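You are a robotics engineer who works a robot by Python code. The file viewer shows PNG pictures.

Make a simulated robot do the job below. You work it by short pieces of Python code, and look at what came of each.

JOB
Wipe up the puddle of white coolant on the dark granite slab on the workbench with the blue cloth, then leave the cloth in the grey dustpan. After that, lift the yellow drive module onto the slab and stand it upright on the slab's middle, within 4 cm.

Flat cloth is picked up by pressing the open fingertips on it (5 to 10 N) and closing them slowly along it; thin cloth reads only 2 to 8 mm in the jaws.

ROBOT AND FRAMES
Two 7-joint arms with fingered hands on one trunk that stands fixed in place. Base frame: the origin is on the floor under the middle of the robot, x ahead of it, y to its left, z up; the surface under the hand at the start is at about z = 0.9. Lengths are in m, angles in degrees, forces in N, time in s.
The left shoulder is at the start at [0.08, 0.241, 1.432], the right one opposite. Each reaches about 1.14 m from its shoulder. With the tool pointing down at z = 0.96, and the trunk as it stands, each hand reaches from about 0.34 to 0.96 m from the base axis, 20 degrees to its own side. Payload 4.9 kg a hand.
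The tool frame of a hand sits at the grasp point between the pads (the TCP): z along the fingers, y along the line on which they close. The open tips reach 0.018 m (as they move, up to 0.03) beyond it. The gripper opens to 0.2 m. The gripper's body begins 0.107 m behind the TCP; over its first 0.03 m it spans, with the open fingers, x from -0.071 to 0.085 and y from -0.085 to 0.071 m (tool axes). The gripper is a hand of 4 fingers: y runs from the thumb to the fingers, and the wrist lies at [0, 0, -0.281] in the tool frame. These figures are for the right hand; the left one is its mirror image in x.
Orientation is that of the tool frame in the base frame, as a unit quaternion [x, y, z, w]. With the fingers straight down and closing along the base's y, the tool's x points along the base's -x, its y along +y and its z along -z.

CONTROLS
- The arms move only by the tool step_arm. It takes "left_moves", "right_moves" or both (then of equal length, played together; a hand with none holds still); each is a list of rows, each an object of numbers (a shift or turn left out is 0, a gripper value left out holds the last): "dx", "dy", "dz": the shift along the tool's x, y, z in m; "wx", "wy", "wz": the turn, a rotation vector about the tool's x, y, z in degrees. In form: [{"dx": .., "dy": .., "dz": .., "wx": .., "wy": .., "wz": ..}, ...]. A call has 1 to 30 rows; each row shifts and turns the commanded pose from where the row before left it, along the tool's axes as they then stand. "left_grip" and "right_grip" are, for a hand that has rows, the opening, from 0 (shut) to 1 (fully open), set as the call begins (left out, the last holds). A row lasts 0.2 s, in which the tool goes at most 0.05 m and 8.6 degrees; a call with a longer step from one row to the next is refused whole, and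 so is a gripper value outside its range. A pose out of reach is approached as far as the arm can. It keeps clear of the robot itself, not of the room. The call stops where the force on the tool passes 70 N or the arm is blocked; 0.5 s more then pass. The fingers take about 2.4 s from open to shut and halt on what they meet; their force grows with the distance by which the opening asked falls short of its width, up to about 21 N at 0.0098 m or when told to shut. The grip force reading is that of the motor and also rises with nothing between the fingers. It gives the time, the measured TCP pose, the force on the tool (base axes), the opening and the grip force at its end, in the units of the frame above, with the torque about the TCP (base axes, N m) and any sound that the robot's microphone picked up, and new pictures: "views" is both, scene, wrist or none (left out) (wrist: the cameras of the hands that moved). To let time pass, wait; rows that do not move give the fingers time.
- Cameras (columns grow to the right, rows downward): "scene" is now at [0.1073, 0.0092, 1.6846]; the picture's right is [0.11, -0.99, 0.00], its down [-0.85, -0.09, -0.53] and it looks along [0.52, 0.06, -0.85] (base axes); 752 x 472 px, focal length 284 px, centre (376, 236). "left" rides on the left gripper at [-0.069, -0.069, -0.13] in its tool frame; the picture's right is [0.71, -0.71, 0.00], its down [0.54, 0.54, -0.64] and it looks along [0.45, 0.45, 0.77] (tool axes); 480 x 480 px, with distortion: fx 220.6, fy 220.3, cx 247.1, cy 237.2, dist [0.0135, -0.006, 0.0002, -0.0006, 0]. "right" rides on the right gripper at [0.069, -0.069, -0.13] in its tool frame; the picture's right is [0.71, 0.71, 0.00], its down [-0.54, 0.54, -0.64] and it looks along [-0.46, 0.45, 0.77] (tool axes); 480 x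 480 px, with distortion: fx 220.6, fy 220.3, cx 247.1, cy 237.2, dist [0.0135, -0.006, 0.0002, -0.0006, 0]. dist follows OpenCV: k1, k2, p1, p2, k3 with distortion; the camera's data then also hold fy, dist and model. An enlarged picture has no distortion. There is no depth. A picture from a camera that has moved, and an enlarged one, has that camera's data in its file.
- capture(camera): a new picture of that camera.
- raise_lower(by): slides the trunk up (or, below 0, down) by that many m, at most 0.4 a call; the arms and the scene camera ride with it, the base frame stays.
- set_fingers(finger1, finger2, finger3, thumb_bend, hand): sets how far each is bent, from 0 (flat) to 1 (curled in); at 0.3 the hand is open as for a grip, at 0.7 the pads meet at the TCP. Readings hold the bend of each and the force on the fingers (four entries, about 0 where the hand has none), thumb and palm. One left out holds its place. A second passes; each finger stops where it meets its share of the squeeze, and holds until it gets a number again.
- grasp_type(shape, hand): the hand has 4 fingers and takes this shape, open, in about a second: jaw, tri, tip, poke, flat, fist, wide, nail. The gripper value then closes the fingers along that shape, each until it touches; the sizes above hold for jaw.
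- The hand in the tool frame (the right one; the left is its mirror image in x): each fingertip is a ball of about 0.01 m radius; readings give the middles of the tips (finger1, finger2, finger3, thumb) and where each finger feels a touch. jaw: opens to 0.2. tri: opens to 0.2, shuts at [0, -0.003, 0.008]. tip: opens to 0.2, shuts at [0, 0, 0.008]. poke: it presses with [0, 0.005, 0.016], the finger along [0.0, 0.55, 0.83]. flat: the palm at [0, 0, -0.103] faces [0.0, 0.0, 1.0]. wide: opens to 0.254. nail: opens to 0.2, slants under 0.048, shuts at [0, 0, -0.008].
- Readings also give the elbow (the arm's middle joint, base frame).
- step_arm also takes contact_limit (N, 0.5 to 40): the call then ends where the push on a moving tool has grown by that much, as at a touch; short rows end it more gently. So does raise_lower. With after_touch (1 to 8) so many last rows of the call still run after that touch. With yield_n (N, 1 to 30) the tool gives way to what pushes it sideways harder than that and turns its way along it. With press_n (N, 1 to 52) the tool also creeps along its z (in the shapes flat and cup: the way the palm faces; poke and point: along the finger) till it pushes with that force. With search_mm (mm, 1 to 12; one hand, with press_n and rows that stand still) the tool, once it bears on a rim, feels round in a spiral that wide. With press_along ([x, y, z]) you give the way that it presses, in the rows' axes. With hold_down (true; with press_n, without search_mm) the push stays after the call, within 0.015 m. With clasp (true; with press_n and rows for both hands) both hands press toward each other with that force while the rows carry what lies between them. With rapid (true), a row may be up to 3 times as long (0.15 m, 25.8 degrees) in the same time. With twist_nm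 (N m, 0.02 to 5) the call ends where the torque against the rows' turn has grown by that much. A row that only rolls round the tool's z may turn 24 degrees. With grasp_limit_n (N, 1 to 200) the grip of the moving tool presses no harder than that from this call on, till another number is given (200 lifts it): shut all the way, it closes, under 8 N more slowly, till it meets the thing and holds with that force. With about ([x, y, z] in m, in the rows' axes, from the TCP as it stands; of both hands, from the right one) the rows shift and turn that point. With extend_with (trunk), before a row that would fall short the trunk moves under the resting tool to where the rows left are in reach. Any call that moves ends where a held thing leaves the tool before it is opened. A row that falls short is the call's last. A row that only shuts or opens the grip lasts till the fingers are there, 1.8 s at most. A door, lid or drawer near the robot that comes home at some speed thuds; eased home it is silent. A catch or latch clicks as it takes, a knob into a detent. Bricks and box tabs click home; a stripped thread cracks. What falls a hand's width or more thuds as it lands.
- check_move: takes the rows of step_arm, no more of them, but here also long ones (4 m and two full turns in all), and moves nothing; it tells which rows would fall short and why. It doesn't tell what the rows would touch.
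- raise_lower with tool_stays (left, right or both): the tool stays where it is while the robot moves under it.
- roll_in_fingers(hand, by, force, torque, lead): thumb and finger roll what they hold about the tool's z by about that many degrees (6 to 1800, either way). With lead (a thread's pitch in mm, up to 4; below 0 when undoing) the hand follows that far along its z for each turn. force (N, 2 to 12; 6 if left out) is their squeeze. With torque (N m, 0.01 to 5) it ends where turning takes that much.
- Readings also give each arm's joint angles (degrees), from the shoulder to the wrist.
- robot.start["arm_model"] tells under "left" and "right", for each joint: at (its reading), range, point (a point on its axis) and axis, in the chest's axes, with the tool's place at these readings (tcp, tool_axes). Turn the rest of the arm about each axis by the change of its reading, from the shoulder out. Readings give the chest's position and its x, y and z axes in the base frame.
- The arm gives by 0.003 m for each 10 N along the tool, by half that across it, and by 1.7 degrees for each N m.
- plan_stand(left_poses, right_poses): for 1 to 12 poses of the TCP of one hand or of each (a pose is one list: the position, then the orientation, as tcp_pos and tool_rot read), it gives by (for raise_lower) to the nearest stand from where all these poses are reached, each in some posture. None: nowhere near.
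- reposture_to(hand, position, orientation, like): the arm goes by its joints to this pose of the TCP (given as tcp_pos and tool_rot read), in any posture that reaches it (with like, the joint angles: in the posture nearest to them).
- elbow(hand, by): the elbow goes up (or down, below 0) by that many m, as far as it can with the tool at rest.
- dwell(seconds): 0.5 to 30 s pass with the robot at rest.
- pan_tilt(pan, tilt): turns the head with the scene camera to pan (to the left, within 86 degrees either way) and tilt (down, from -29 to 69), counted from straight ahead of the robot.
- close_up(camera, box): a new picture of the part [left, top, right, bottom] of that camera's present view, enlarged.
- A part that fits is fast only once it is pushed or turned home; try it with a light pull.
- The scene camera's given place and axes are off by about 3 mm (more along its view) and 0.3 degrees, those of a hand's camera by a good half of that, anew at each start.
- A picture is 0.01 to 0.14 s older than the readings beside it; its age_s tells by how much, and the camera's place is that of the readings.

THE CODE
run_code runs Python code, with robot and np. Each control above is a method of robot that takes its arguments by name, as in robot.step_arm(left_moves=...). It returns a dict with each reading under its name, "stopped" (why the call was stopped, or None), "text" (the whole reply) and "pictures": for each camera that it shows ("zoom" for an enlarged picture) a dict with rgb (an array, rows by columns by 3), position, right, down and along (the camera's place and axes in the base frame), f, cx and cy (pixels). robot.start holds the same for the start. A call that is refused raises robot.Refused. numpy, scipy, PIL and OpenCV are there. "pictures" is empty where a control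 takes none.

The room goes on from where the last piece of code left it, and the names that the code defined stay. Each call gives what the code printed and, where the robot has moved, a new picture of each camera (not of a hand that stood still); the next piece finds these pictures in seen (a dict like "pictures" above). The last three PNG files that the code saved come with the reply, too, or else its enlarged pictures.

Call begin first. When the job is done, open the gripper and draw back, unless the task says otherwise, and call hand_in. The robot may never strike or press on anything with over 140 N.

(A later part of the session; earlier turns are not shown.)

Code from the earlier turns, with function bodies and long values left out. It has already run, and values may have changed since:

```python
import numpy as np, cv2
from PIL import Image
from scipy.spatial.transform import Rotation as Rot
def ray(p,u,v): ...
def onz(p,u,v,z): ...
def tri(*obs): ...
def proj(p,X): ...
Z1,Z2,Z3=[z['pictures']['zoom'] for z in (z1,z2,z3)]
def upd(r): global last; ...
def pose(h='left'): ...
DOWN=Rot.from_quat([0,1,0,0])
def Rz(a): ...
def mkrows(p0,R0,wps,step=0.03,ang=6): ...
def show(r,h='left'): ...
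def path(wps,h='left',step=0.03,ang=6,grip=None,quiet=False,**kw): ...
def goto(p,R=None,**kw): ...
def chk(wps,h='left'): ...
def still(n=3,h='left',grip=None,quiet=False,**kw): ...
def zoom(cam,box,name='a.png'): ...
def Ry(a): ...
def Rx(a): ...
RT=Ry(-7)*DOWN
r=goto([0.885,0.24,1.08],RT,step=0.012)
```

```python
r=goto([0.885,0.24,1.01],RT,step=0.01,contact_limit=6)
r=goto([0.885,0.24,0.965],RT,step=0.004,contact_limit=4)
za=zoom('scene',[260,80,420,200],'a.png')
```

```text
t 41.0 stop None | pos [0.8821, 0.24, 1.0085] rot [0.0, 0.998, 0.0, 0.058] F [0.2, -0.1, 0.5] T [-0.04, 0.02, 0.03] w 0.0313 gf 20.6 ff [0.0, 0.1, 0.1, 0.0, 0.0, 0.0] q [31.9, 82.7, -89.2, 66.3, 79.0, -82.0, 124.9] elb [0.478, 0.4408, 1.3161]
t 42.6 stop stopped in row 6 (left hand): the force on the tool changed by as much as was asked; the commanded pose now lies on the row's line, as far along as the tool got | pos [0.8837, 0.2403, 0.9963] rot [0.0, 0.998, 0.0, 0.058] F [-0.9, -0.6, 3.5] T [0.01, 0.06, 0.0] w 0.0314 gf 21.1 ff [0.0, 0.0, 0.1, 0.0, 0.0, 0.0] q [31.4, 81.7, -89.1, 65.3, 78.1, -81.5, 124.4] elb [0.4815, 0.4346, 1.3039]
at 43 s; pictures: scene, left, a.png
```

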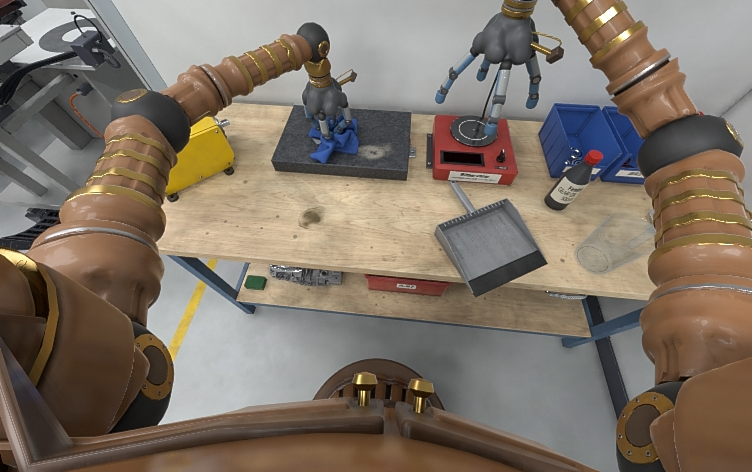

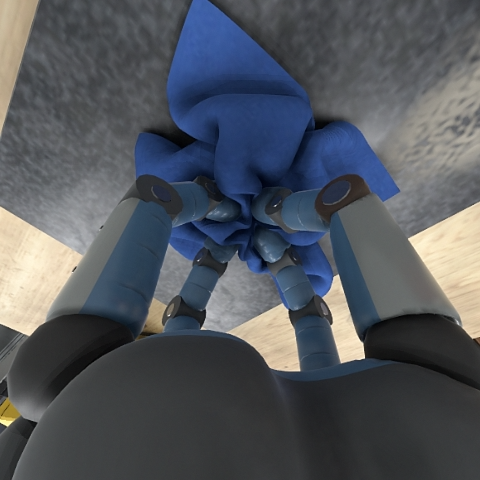

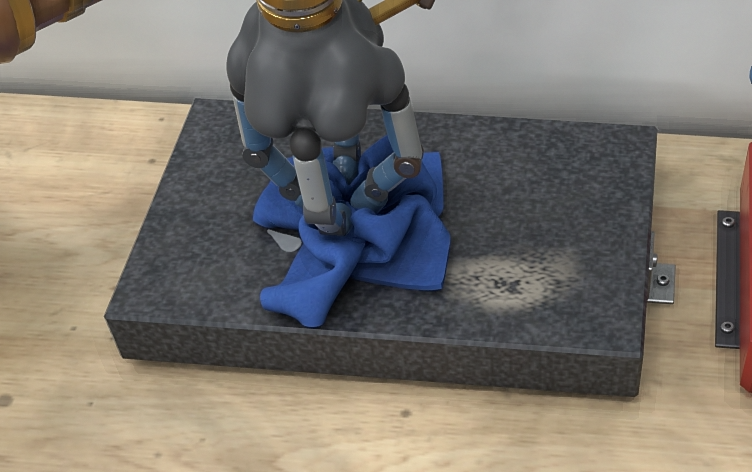

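```python
def wipe(pts,n=6,step=0.012):
    p,R=pose()
    rows=mkrows(p,R,[([x,y,p[2]],None) for x,y in pts],step)
    al=[float(v) for v in R.inv().apply([0,0,-1])]
    for i in range(0,len(rows),30):
        r=upd(robot.step_arm(left_moves=rows[i:i+30],press_n=n,press_along=al));show(r)
        if r['stopped']:break
    return r
p,R=pose()
r=still(6,press_n=6,press_along=[float(v) for v in R.inv().apply([0,0,-1])])
th=np.linspace(0,4*np.pi,41)[1:]
rad=np.minimum(1,th/(2.2*np.pi))
pts=[(0.885+0.042*a*np.cos(t),0.24+0.052*a*np.sin(t)) for a,t in zip(rad,th)]
r=wipe(pts,step=0.018)
za=zoom('scene',[260,80,420,200],'a.png')
```

```text
t 44.0 stop None | pos [0.8838, 0.2413, 0.9946] rot [0.0, 0.998, 0.0, 0.058] F [-1.7, -0.5, 5.5] T [-0.02, 0.08, 0.01] w 0.0314 gf 21.0 ff [0.0, 0.1, 0.0, 0.0, 0.0, 0.0] q [31.3, 81.5, -89.1, 64.9, 78.1, -81.5, 124.1] elb [0.4787, 0.4362, 1.3031]
t 50.5 stop None | pos [0.8446, 0.2403, 0.9918] rot [-0.001, 0.998, 0.003, 0.059] F [-0.3, 1.9, 5.8] T [0.01, 0.09, 0.03] w 0.0308 gf 20.6 ff [0.0, 0.0, 0.0, 0.1, 0.1, 0.0] q [36.3, 77.1, -84.9, 75.7, 71.7, -86.3, 128.8] elb [0.4539, 0.4673, 1.2727]
t 53.1 stop None | pos [0.9267, 0.2382, 0.992] rot [0.0, 0.998, -0.002, 0.058] F [-0.5, -2.4, 6.0] T [-0.02, 0.07, 0.06] w 0.0308 gf 21.5 ff [0.0, 0.1, 0.0, 0.1, 0.0, 0.0] q [23.8, 78.2, -79.6, 50.5, 71.5, -84.0, 115.7] elb [0.4952, 0.3835, 1.2878]
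at 53 s; pictures: scene, left, a.png
```

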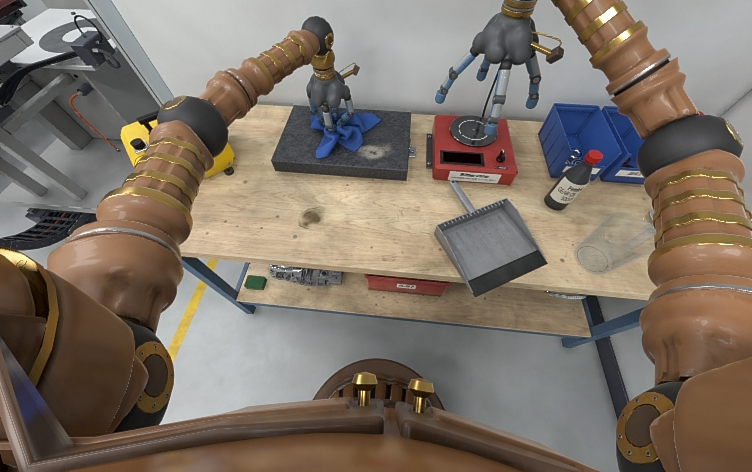

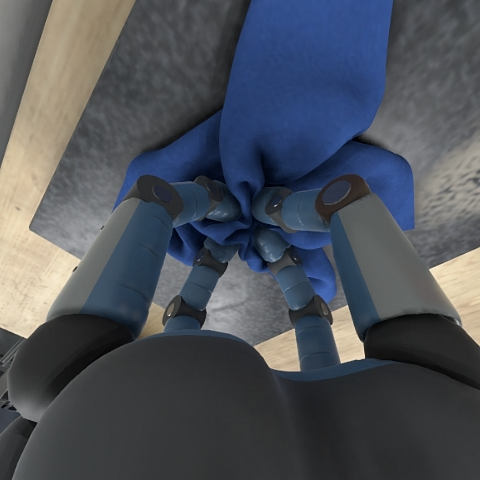

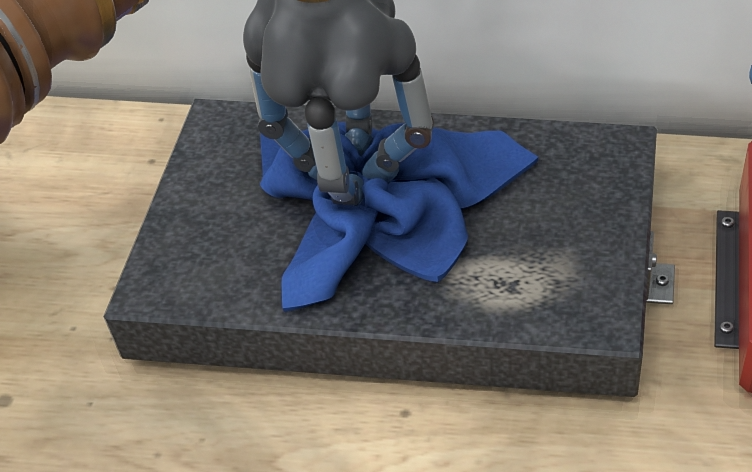

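```python
pts=[(0.93,0.30),(0.90,0.305),(0.90,0.18),(0.87,0.18),(0.87,0.305),(0.84,0.29),(0.84,0.19),(0.885,0.21),(0.885,0.24)]
r=wipe(pts,step=0.018)
r=goto([0.885,0.24,1.04],RT,step=0.01)
r=goto([0.885,0.24,1.21],RT,step=0.02)
za=zoom('scene',[260,80,420,200],'a.png')
```

```text
t 59.9 stop None | pos [0.8408, 0.1921, 0.9904] rot [0.0, 0.998, 0.001, 0.057] F [-0.8, 2.5, 6.1] T [0.01, 0.1, 0.04] w 0.0307 gf 20.8 ff [0.0, 0.0, 0.0, 0.1, 0.0, 0.0] q [30.9, 68.7, -72.8, 75.9, 60.2, -95.0, 128.9] elb [0.4582, 0.4231, 1.2183]
t 61.4 stop None | pos [0.8838, 0.24, 0.9919] rot [0.0, 0.998, -0.001, 0.059] F [-0.4, -1.7, 5.6] T [-0.01, 0.06, 0.07] w 0.0307 gf 20.2 ff [0.0, 0.1, 0.0, 0.0, 0.0, 0.0] q [29.1, 70.5, -70.1, 64.6, 60.3, -92.3, 119.7] elb [0.4724, 0.4136, 1.2358]
t 63.6 stop None | pos [0.8865, 0.2415, 1.0378] rot [0.0, 0.998, 0.001, 0.061] F [-0.1, -1.4, 0.0] T [-0.03, 0.02, 0.02] w 0.0307 gf 20.7 ff [0.0, 0.0, 0.0, 0.0, 0.1, 0.0] q [29.1, 72.8, -67.7, 66.1, 60.9, -95.8, 120.2] elb [0.477, 0.4191, 1.2555]
t 65.9 stop None | pos [0.8862, 0.24, 1.2105] rot [0.0, 0.998, 0.001, 0.061] F [-0.2, 0.6, -0.5] T [-0.02, 0.03, 0.04] w 0.0307 gf 21.0 ff [0.1, 0.1, 0.0, 0.0, 0.0, 0.1] q [26.5, 84.3, -60.1, 64.1, 66.3, -107.4, 120.4] elb [0.4942, 0.4071, 1.3437]
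at 67 s; pictures: scene, left, a.png
```

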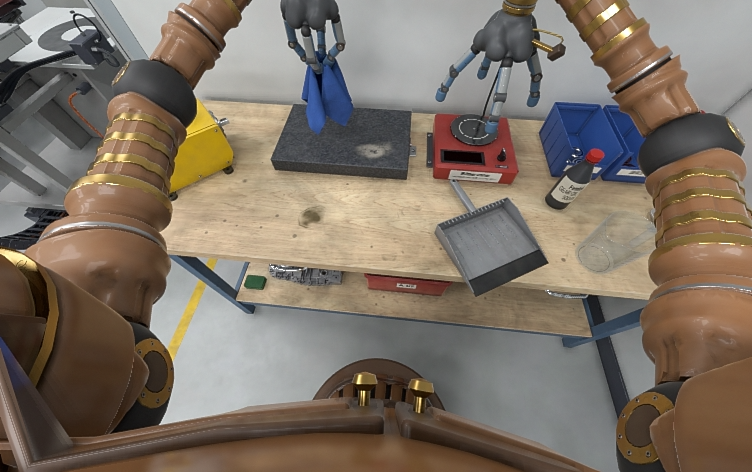

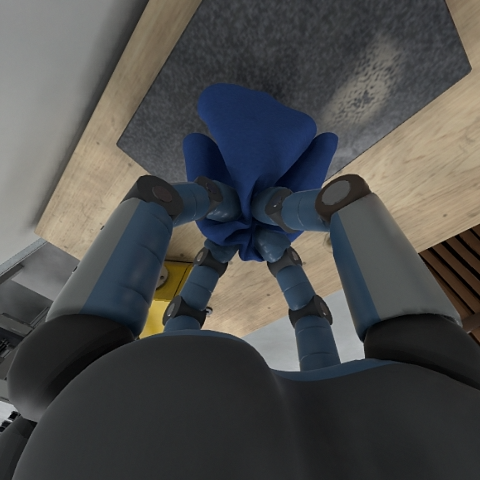

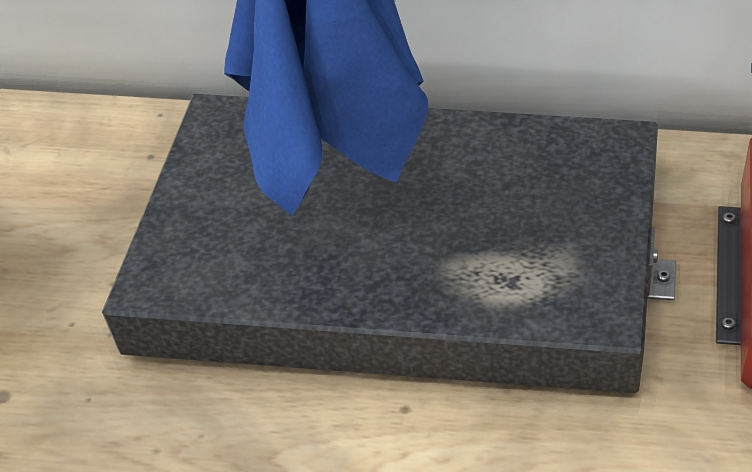

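```python
r=goto([0.62,0.20,1.21],DOWN,step=0.025)
r=upd(robot.raise_lower(by=0.08,tool_stays='left'));show(r);show(r,'right')
za=zoom('scene',[270,110,420,200],'a.png')
zb=zoom('right',[200,130,400,330],'b.png')
chk([([0.70,-0.45,1.28],Rz(-20)*DOWN),([0.50,-0.72,1.28],Rz(-45)*DOWN)],'right')
```

```text
t 70.5 stop None | pos [0.617, 0.2003, 1.2108] rot [0.0, 1.0, 0.0, 0.004] F [0.8, 0.1, -0.3] T [0.05, 0.0, -0.01] w 0.0306 gf 21.0 ff [0.0, 0.0, 0.0, 0.1, 0.0, 0.0] q [50.1, 99.6, -79.2, 112.7, 102.5, -95.8, 154.2] elb [0.3935, 0.5517, 1.443]
t 72.8 stop None | pos [0.6183, 0.2008, 1.2094] rot [-0.001, 1.0, 0.0, 0.001] F [1.1, -0.7, -0.3] T [-0.05, -0.02, 0.0] w 0.0306 gf 21.0 ff [0.1, 0.0, 0.0, 0.0, 0.0, 0.0] q [50.2, 94.8, -85.8, 114.8, 95.8, -91.6, 154.9] elb [0.3979, 0.5562, 1.476]
t 72.8 stop None | pos [0.7894, -0.1952, 1.2755] rot [0.001, 1.0, -0.001, -0.001] F [0.3, -0.4, -0.6] T [-0.01, 0.01, -0.01] w 0.2001 gf 0.0 ff [0.1, 0.0, 0.1, 0.0, 0.0, 0.0] q [29.8, 81.7, -61.8, 79.6, 75.3, -115.6, -45.6] elb [0.4855, -0.4319, 1.3924]
every row is in reach
right fingertips at the last pose, as now bent (base frame): [[0.422, -0.644, 1.273], [0.576, -0.644, 1.273], [0.577, -0.798, 1.273], [0.422, -0.799, 1.273]]
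at 75 s; pictures: scene, right, left, a.png, b.png
```

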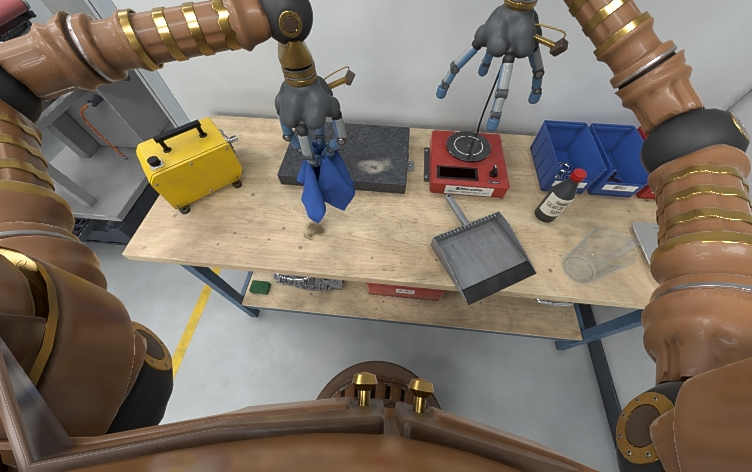

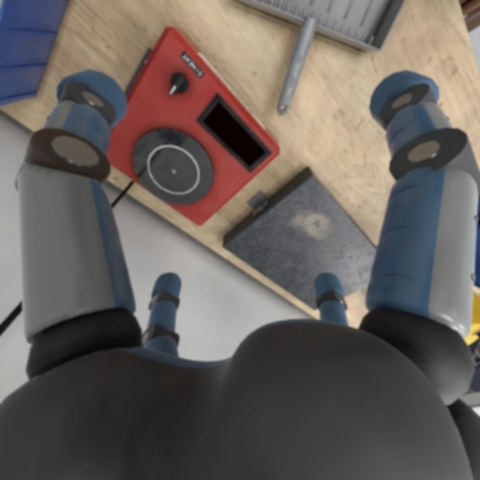

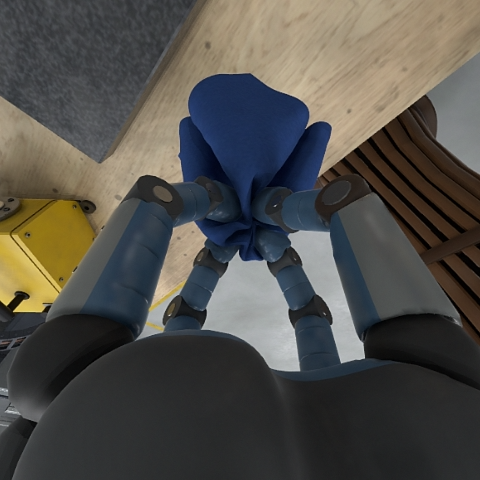

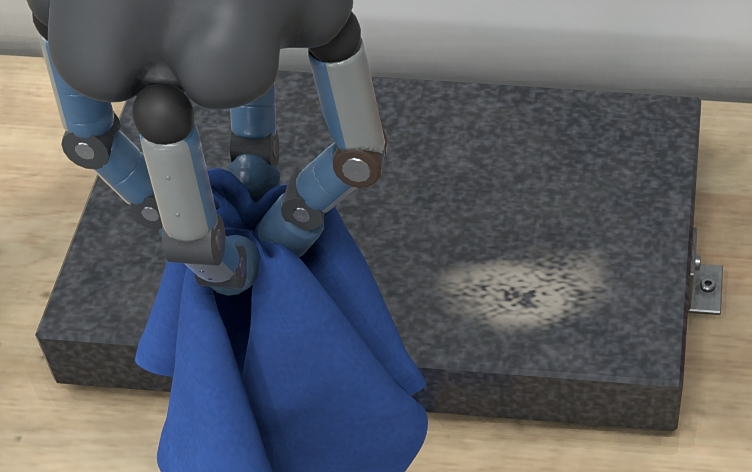

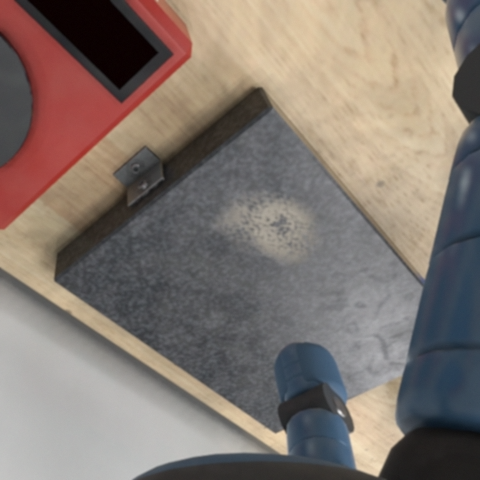

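```python
r=upd(robot.pan_tilt(pan=-55,tilt=35));Image.fromarray(r['pictures']['scene']['rgb']).save('a.png')
r=upd(robot.pan_tilt(pan=45,tilt=35));Image.fromarray(r['pictures']['scene']['rgb']).save('b.png')
r=upd(robot.pan_tilt(pan=0,tilt=55))
```

```text
at 80 s; pictures: scene, a.png, b.png
```

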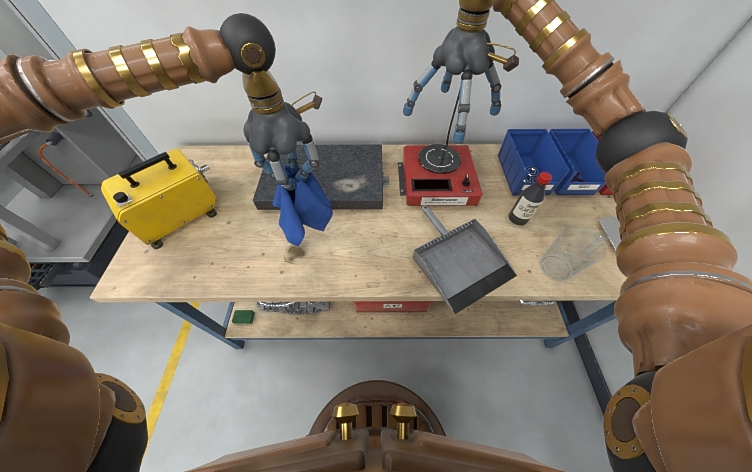

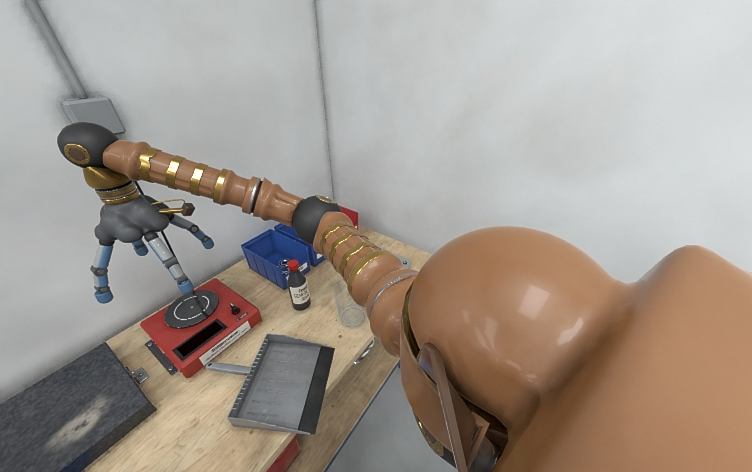

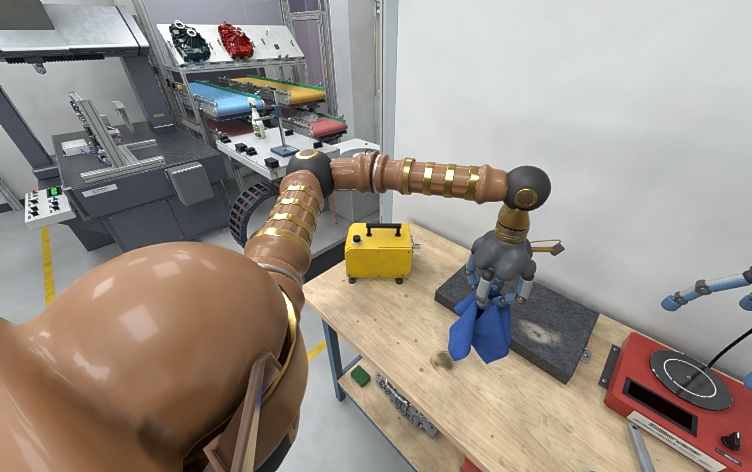

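```python
print(onz(seen['scene'],578,340,0),onz(seen['scene'],608,410,0))
r=path([([0.72,-0.42,1.28],Rz(-18)*DOWN),([0.55,-0.68,1.28],Rz(-40)*DOWN)],h='right',step=0.03)
for yaw in [0,-20,-40]:
    Rd=Rz(yaw)*DOWN
    chk([([0.58,-0.05,1.2],Rd),([0.56,-0.265,1.2],Rd),([0.56,-0.265,0.96],Rd)])
```

```text
[ 0.5511 -1.1701  0.    ] [ 0.2051 -1.1822  0.    ]
t 85.2 stop None | pos [0.5487, -0.6799, 1.2806] rot [0.341, 0.94, 0.003, 0.0] F [0.5, 0.5, -0.4] T [0.01, 0.0, 0.03] w 0.2001 gf 0.1 ff [0.0, 0.0, 0.0, 0.0, 0.1, 0.1] q [88.1, 94.8, -79.2, 93.8, 95.7, -100.1, -43.5] elb [0.1319, -0.6889, 1.485]
every row is in reach
left fingertips at the last pose, as now bent (base frame): [[0.575, -0.264, 0.955], [0.557, -0.246, 0.955], [0.54, -0.264, 0.955], [0.557, -0.281, 0.955]]
every row is in reach
left fingertips at the last pose, as now bent (base frame): [[0.574, -0.27, 0.955], [0.563, -0.247, 0.955], [0.541, -0.259, 0.955], [0.551, -0.28, 0.955]]
every row is in reach
left fingertips at the last pose, as now bent (base frame): [[0.571, -0.276, 0.955], [0.569, -0.25, 0.955], [0.543, -0.254, 0.955], [0.546, -0.277, 0.955]]
at 87 s; pictures: scene, right
```

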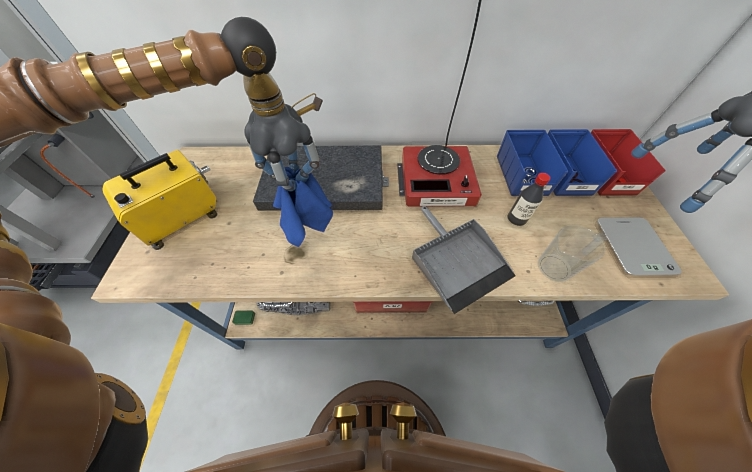

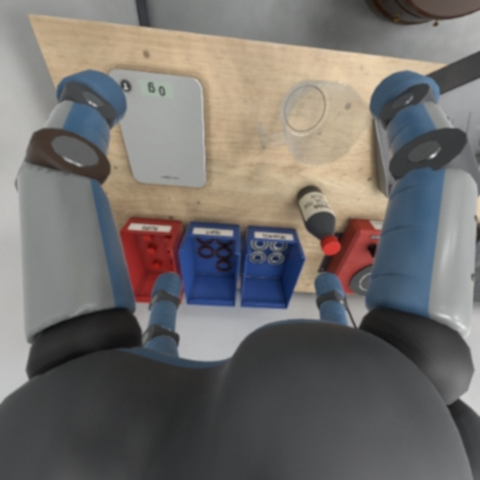

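```python
RD=Rz(-60)*DOWN
wp=[([0.57,-0.03,1.2],Rz(-30)*DOWN),([0.553,-0.267,1.19],RD)]
chk(wp+[([0.553,-0.267,0.96],RD)])
r=path(wp,step=0.02,ang=4)
r=upd(robot.dwell(seconds=1))
za=zoom('scene',[390,130,570,320],'a.png')
zb=zoom('scene',[245,135,395,215],'b.png')
```

```text
every row is in reach
left fingertips at the last pose, as now bent (base frame): [[0.559, -0.282, 0.955], [0.566, -0.257, 0.955], [0.541, -0.252, 0.955], [0.535, -0.275, 0.955]]
t 92.1 stop None | pos [0.5481, -0.2669, 1.1889] rot [0.498, 0.867, -0.002, 0.0] F [-0.2, -0.6, 0.0] T [-0.02, 0.04, 0.07] w 0.0291 gf 20.9 ff [0.0, 0.0, 0.1, 0.0, 0.0, 0.1] q [-6.0, 93.7, -88.9, 86.3, 93.4, -91.0, 122.5] elb [0.52, 0.1515, 1.4604]
at 96 s; pictures: scene, left, a.png, b.png
```

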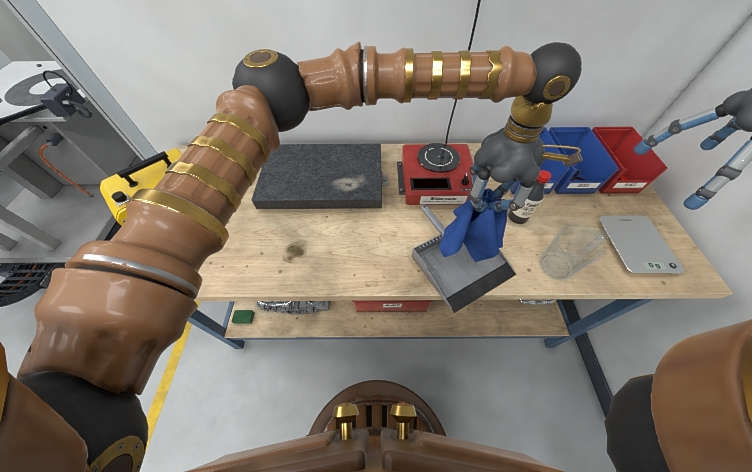

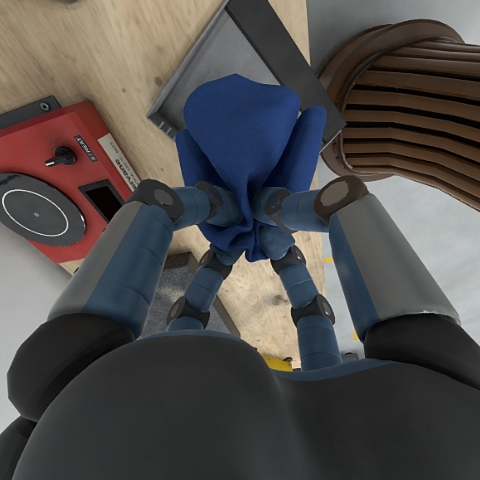

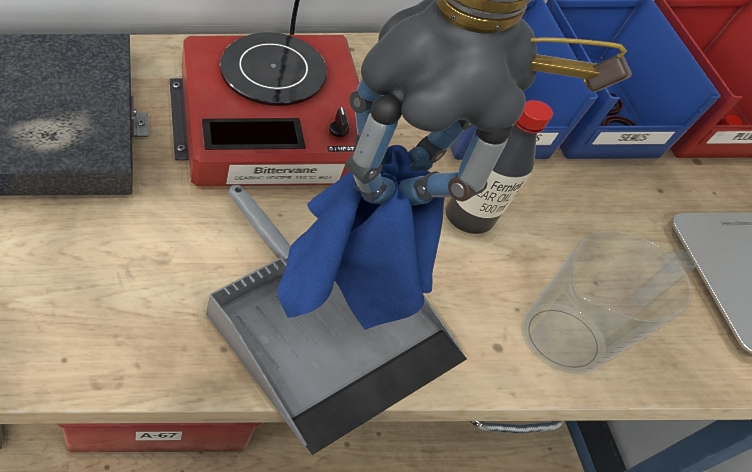

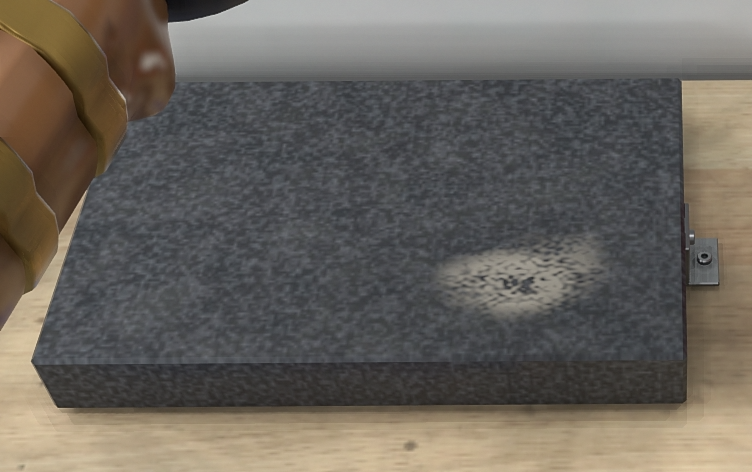

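```python
r=goto([0.555,-0.267,1.04],RD,step=0.01)
za=zoom('scene',[390,170,550,320],'a.png')
```

```text
t 99.6 stop None | pos [0.5557, -0.2666, 1.0392] rot [0.5, 0.866, 0.002, 0.001] F [-0.3, -0.1, -0.8] T [0.02, 0.01, 0.11] w 0.029 gf 21.2 ff [0.1, 0.1, 0.0, 0.0, 0.1, 0.0] q [-6.9, 83.5, -96.7, 83.3, 83.9, -82.6, 121.0] elb [0.5169, 0.146, 1.3786]
at 100 s; pictures: scene, left, a.png
```

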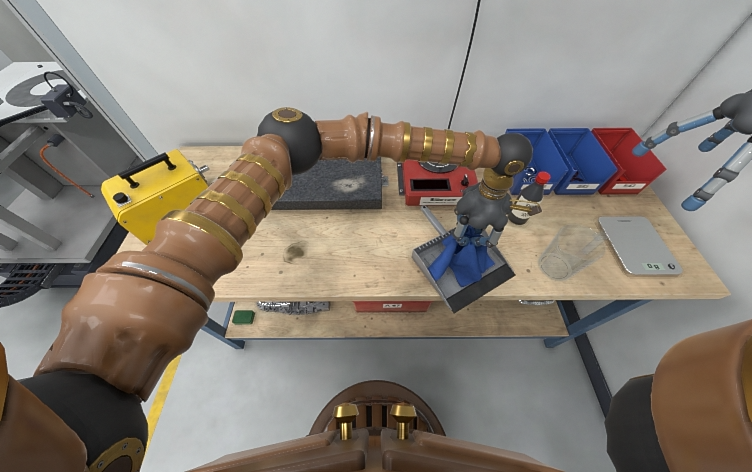

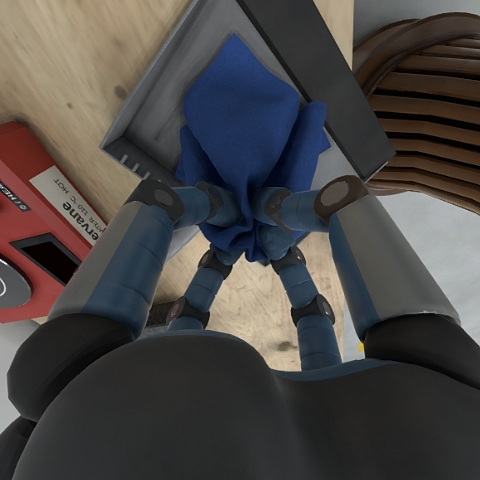

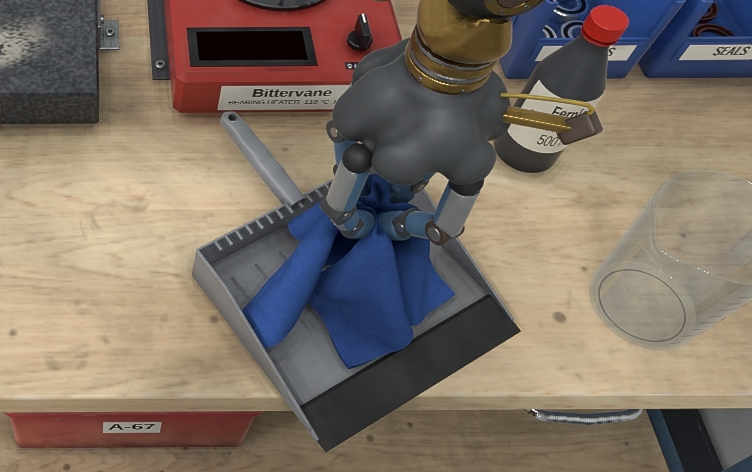

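```python
r=goto([0.555,-0.267,0.955],RD,step=0.006,contact_limit=3)
za=zoom('scene',[390,170,550,320],'a.png')
```

```text
t 103.5 stop None | pos [0.5535, -0.2665, 0.9561] rot [0.5, 0.866, 0.001, -0.001] F [0.5, -0.3, 0.3] T [0.01, 0.04, 0.12] w 0.029 gf 21.0 ff [0.0, 0.1, 0.0, 0.0, 0.0, 0.0] q [-8.2, 77.7, -99.9, 79.2, 79.4, -78.2, 119.7] elb [0.5048, 0.1399, 1.3361]
at 104 s; pictures: scene, left, a.png
```

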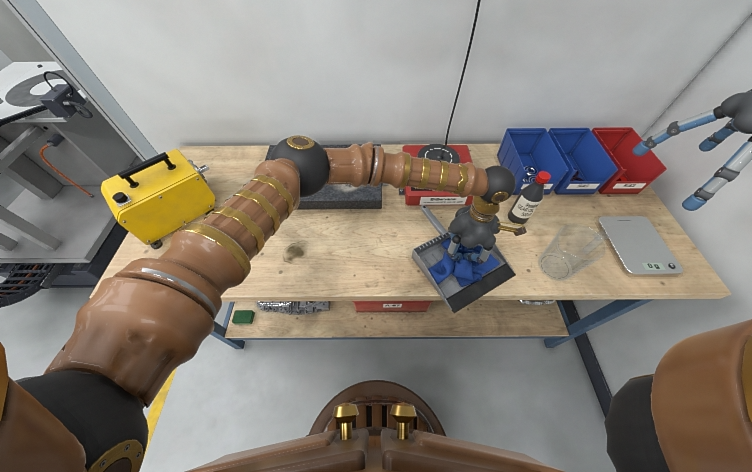

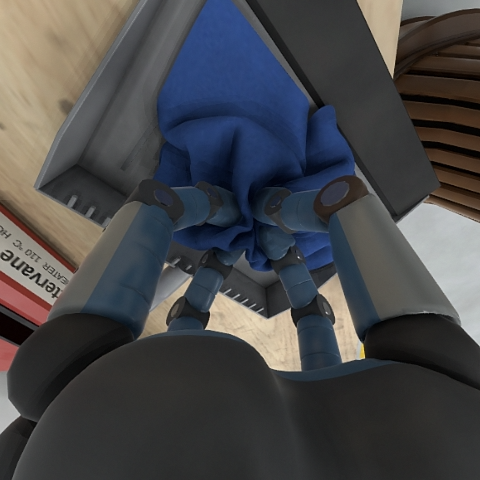

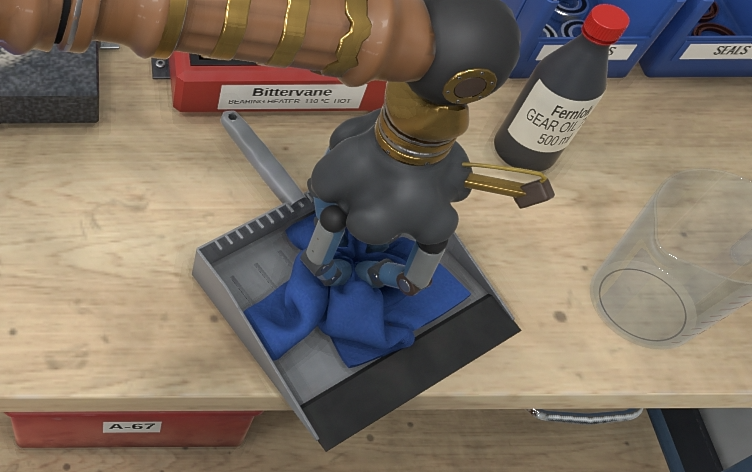

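```python
r=still(5,grip=0.25)
r=goto([0.554,-0.267,0.965],RD,step=0.003,grip=0.45)
r=goto([0.554,-0.267,1.03],RD,step=0.008)
za=zoom('scene',[390,170,550,320],'a.png')
```

```text
t 105.4 stop None | pos [0.5535, -0.2665, 0.956] rot [0.5, 0.866, 0.001, -0.001] F [-0.5, -0.3, 0.2] T [0.0, -0.03, 0.01] w 0.0474 gf 0.8 ff [0.0, 0.1, 0.1, 0.1, 0.1, 0.1] q [-8.2, 77.7, -99.9, 79.2, 79.3, -78.2, 119.5] elb [0.5054, 0.1378, 1.3348]
t 106.6 stop None | pos [0.5553, -0.2685, 0.966] rot [0.5, 0.866, -0.003, 0.001] F [-0.7, -0.5, -0.2] T [0.02, 0.01, 0.0] w 0.0902 gf 0.0 ff [0.0, 0.0, 0.0, 0.0, 0.1, 0.1] q [-7.8, 78.8, -99.9, 80.0, 80.3, -78.0, 119.7] elb [0.5051, 0.1386, 1.34]
t 109.0 stop None | pos [0.5537, -0.266, 1.031] rot [0.5, 0.866, 0.001, -0.002] F [0.1, -0.4, 0.4] T [0.02, -0.02, 0.01] w 0.0902 gf 0.0 ff [0.0, 0.0, 0.0, 0.0, 0.1, 0.0] q [-6.9, 83.2, -97.2, 83.3, 83.8, -82.1, 121.1] elb [0.5138, 0.1452, 1.3785]
at 109 s; pictures: scene, left, a.png
```

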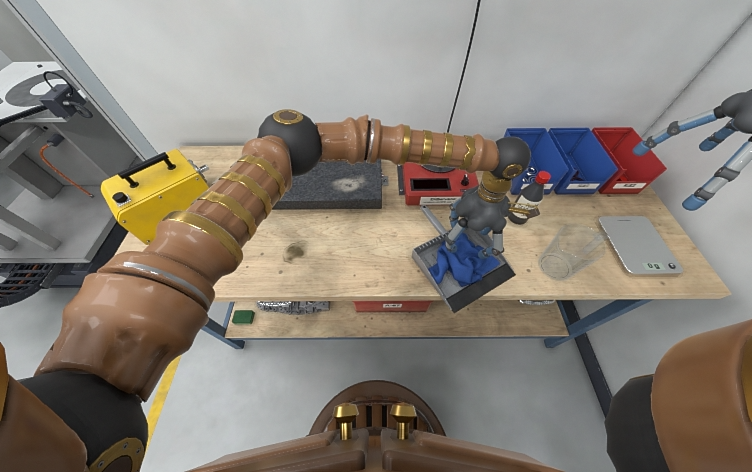

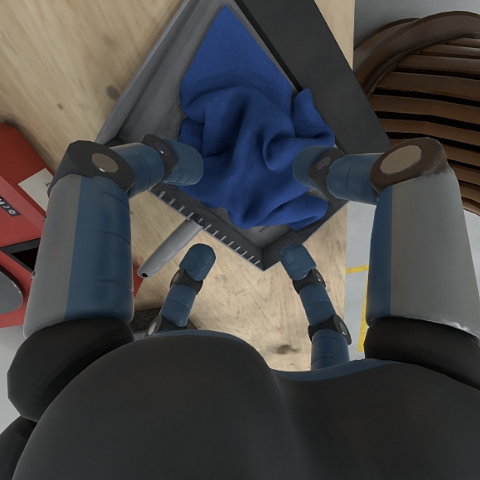

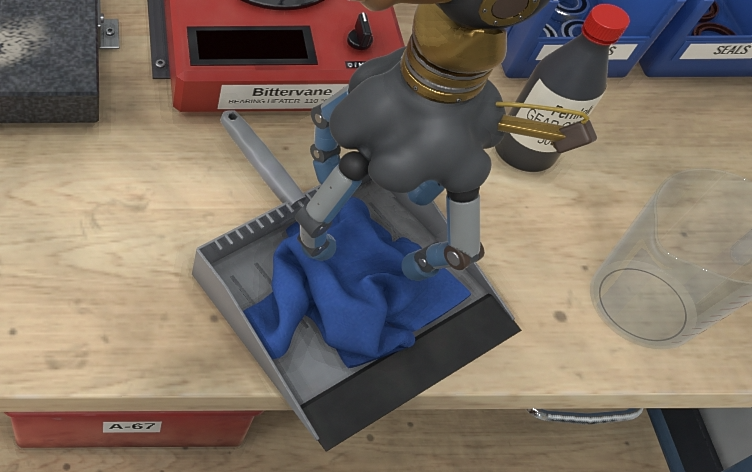

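```python
r=path([([0.554,-0.267,1.2],RD),([0.6,0.1,1.24],Rz(-10)*DOWN),([0.68,0.45,1.27],Rz(10)*DOWN)],step=0.035)
r=still(4,grip=1.0)
r=upd(robot.pan_tilt(pan=35,tilt=42))
SC=r['pictures']['scene']
```

```text
t 115.3 stop None | pos [0.6791, 0.4492, 1.2662] rot [-0.085, 0.996, -0.002, -0.001] F [-0.7, 0.0, 0.1] T [0.02, 0.01, -0.03] w 0.0903 gf 0.1 ff [0.0, 0.0, 0.0, 0.0, 0.1, 0.0] q [65.2, 95.9, -81.0, 95.2, 97.0, -98.1, 130.9] elb [0.304, 0.6283, 1.4867]
t 117.7 stop None | pos [0.6792, 0.4492, 1.2661] rot [-0.085, 0.996, -0.001, -0.001] F [-0.4, -0.5, -0.6] T [-0.03, -0.02, 0.0] w 0.1999 gf 0.1 ff [0.0, 0.1, 0.1, 0.1, 0.0, 0.1] q [65.2, 95.9, -81.0, 95.3, 96.9, -98.1, 130.9] elb [0.304, 0.6283, 1.4867]
at 119 s; pictures: scene, left
```

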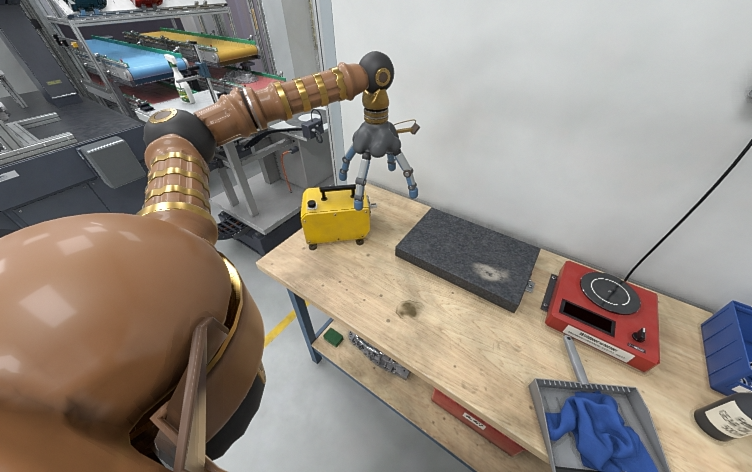

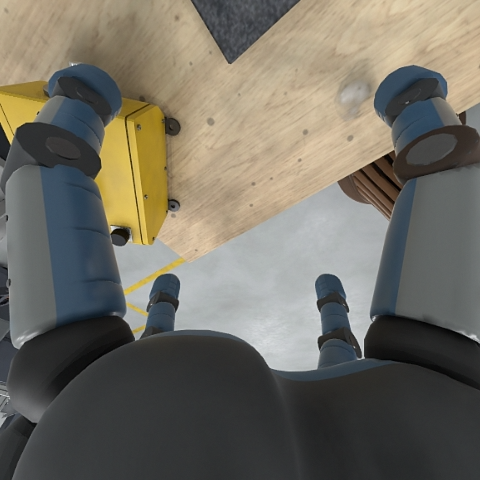

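```python
zs=zoom('scene',[285,165,395,260],'a.png')
r=goto([0.715,0.66,1.25],Rz(0)*DOWN,step=0.03)
L1=robot.capture(camera='left')['pictures']['left']
zl=zoom('left',[110,60,390,340],'b.png')
```

```text
t 121.3 stop None | pos [0.7158, 0.6609, 1.2492] rot [-0.004, 1.0, 0.001, 0.001] F [-0.5, -0.5, 0.7] T [0.05, 0.0, 0.0] w 0.1999 gf 0.1 ff [0.0, 0.1, 0.0, 0.0, 0.0, 0.0] q [65.9, 94.2, -82.9, 67.2, 91.0, -97.9, 92.0] elb [0.2999, 0.6324, 1.4738]
at 121 s; pictures: scene, left, a.png, b.png
```

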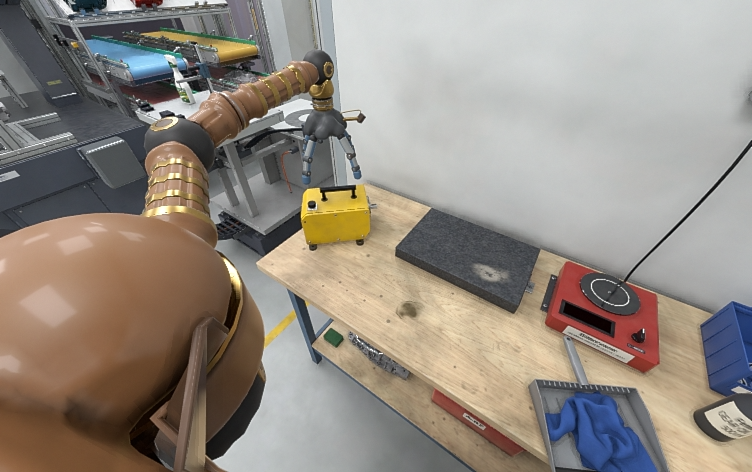

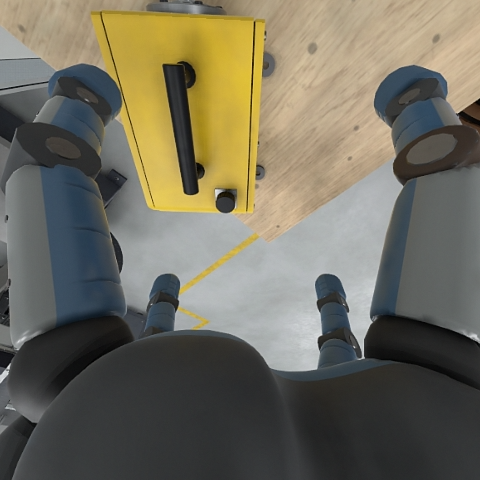

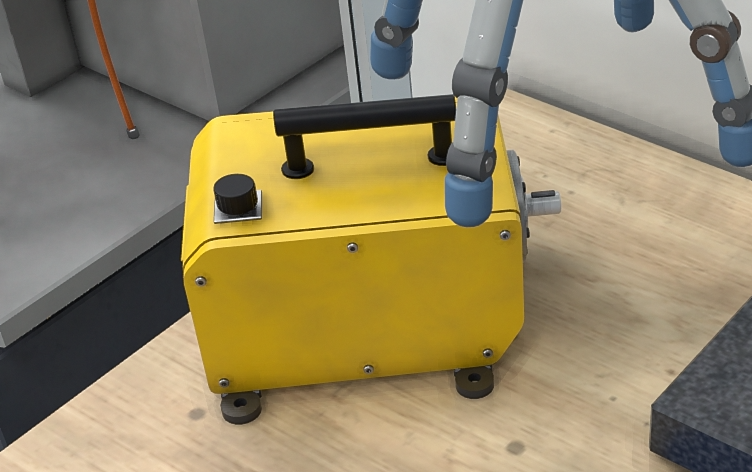

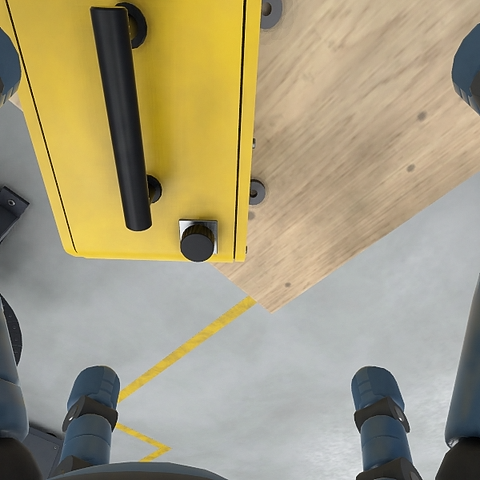

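```python
zs2=zoom('scene',[285,165,395,260],'a.png')
zl2=zoom('left',[70,0,310,240],'b.png')
print('post L base',tri((zs,297,168),(zl,148,189)))
print('post R base',tri((Z1,385,148),(zl,126,26)))
print('bar end L',tri((zs,276,123),(zl,138,226)))
print('bar end R',tri((Z1,373,107),(zl,107,10)))
print('knob',tri((zs,234,185),(zl,198,246)))
```

```text
post L base (array([0.7411, 0.7418, 1.0679]), [0.002, 0.002])
post R base (array([0.8212, 0.66  , 1.065 ]), [0.0005, 0.0005])
bar end L (array([0.7343, 0.7514, 1.11  ]), [0.0011, 0.0011])
bar end R (array([0.8283, 0.6526, 1.1066]), [0.0004, 0.0004])
knob (array([0.6791, 0.745 , 1.0858]), [0.0026, 0.0026])
at 121 s; pictures: a.png, b.png
```

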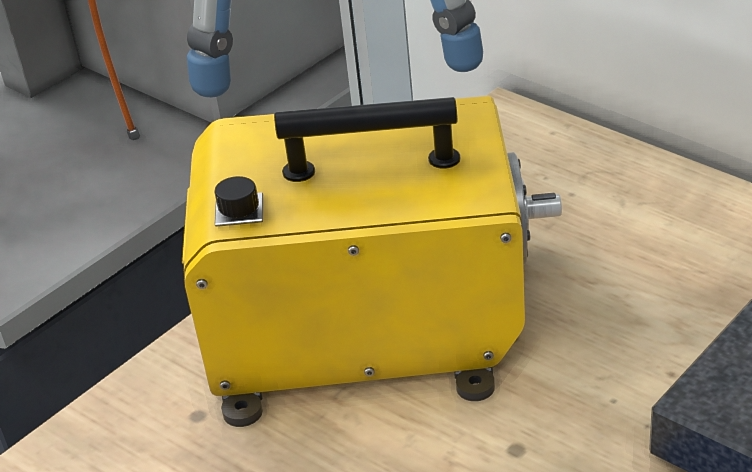

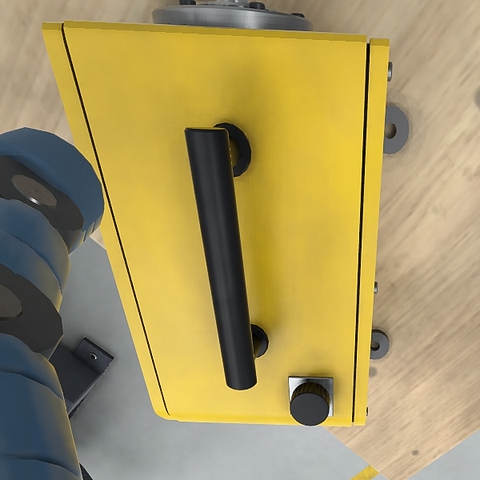

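```python
A=tri((zs2,277,126),(zl2,241,384))[0];B=tri((zs2,456,110),(zl2,206,131))[0];print('bar',A,B)
print('postR',tri((zs2,444,157),(zl2,224,149)))
H=(A+B)/2;u=(B-A);u[2]=0;u/=np.linalg.norm(u);v=np.array([-u[1],u[0],0]);print(H,np.degrees(np.arctan2(u[1],u[0])))
def loc(X): d=np.array(X)-H;return np.array([d@u,d@v,X[2]])
for n,o in dict(footL=((zs2,241,405),(zl2,375,344)),footR=((zs2,475,381),(zl2,389,130)),topR=((zs2,520,213),(zl2,389,39)),topRfar=((zs2,494,96),(zl2,44,23)),knob=((zs2,235,188),(zl2,310,407))).items():
    X,e=tri(*o);print(n,X,e,loc(X))
for uv in [(184,266),(211,392),(525,330),(499,368),(561,205)]:
    o,d=ray(zs2,*uv)
    w=-0.075 if uv!=(561,205) else 0
    t=(w-(o-H)@v)/(d@v);print(uv,loc(o+t*d))
chk([([0.781,0.701,1.2],DOWN),([0.781,0.701,1.088],DOWN),([0.781,0.701,1.18],DOWN),([0.86,0.45,1.18],Rz(-12)*DOWN),([0.917,0.2,1.18],Rz(-25)*DOWN),([0.917,0.2,1.14],Rz(-25)*DOWN),([0.917,0.2,1.24],Rz(-25)*DOWN)])
```

```text
bar [0.7341 0.7512 1.11  ] [0.827  0.6501 1.1134]
postR (array([0.822 , 0.6601, 1.0684]), [0.001, 0.001])
[0.7805 0.7006 1.1117] -47.420339674521756
footL [0.6233 0.7204 0.9161] [0.0019, 0.0019] [-0.1209 -0.1024  0.9161]
footR [0.7524 0.5845 0.917 ] [0.0, 0.0] [ 0.0665 -0.0993  0.917 ]
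topR [0.7903 0.5632 1.0734] [0.0002, 0.0002] [ 0.1078 -0.0858  1.0734]
topRfar [0.913  0.6797 1.0715] [0.0, 0.0] [0.105  0.0834 1.0715]
knob [0.6795 0.7454 1.0853] [0.0027, 0.0027] [-0.1013 -0.0441  1.0853]
(184, 266) [-0.1476 -0.075   1.0411]
(211, 392) [-0.1491 -0.075   0.909 ]
(525, 330) [ 0.1109 -0.075   0.9462]
(499, 368) [ 0.0883 -0.075   0.9065]
(561, 205) [0.1508 0.     1.0143]
every row is in reach
left fingertips at the last pose, as now bent (base frame): [[1.013, 0.153, 1.235], [0.96, 0.299, 1.234], [0.815, 0.246, 1.235], [0.867, 0.1, 1.235]]
at 121 s; pictures: scene
```

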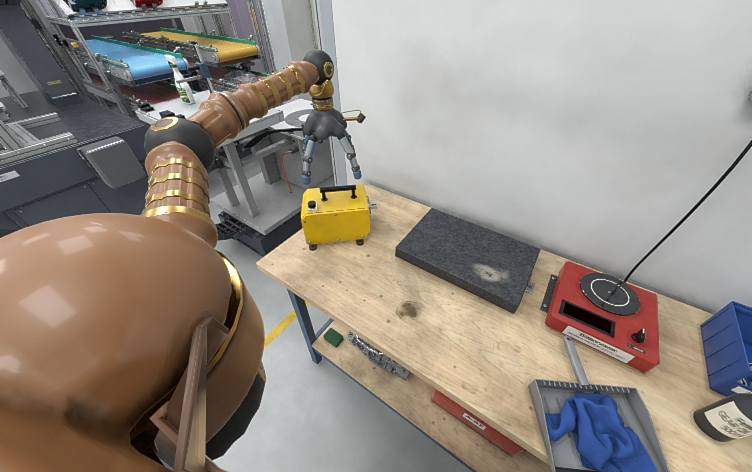

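```python
RG=Rz(-2)*DOWN
r=goto([0.781,0.701,1.20],RG,step=0.02,grip=0.5)
r=goto([0.781,0.701,1.15],RG,step=0.01,contact_limit=4)
L2=robot.capture(camera='left')['pictures']['left']
zl3=zoom('left',[110,60,390,340],'b.png')
zs3=zoom('scene',[285,150,395,245],'a.png')
print(proj(zl3,A),proj(zl3,B))
```

```text
t 123.5 stop None | pos [0.7777, 0.7013, 1.2022] rot [0.017, 1.0, -0.001, 0.0] F [0.5, 0.5, 0.4] T [0.05, 0.01, -0.03] w 0.0996 gf 0.1 ff [0.1, 0.0, 0.1, 0.0, 0.0, 0.0] q [53.8, 92.3, -86.0, 41.9, 88.7, -94.1, 76.2] elb [0.3778, 0.5775, 1.4555]
t 126.6 stop None | pos [0.7823, 0.701, 1.1493] rot [0.022, 1.0, -0.001, 0.0] F [0.4, 0.1, -0.3] T [0.02, -0.02, -0.02] w 0.1005 gf 0.1 ff [0.0, 0.0, 0.0, 0.1, 0.1, 0.0] q [53.0, 88.5, -86.0, 40.8, 86.2, -91.3, 75.3] elb [0.3831, 0.5722, 1.4246]
[236.6595 335.1572] [238.0241  86.512 ]
at 127 s; pictures: scene, left, b.png, a.png
```

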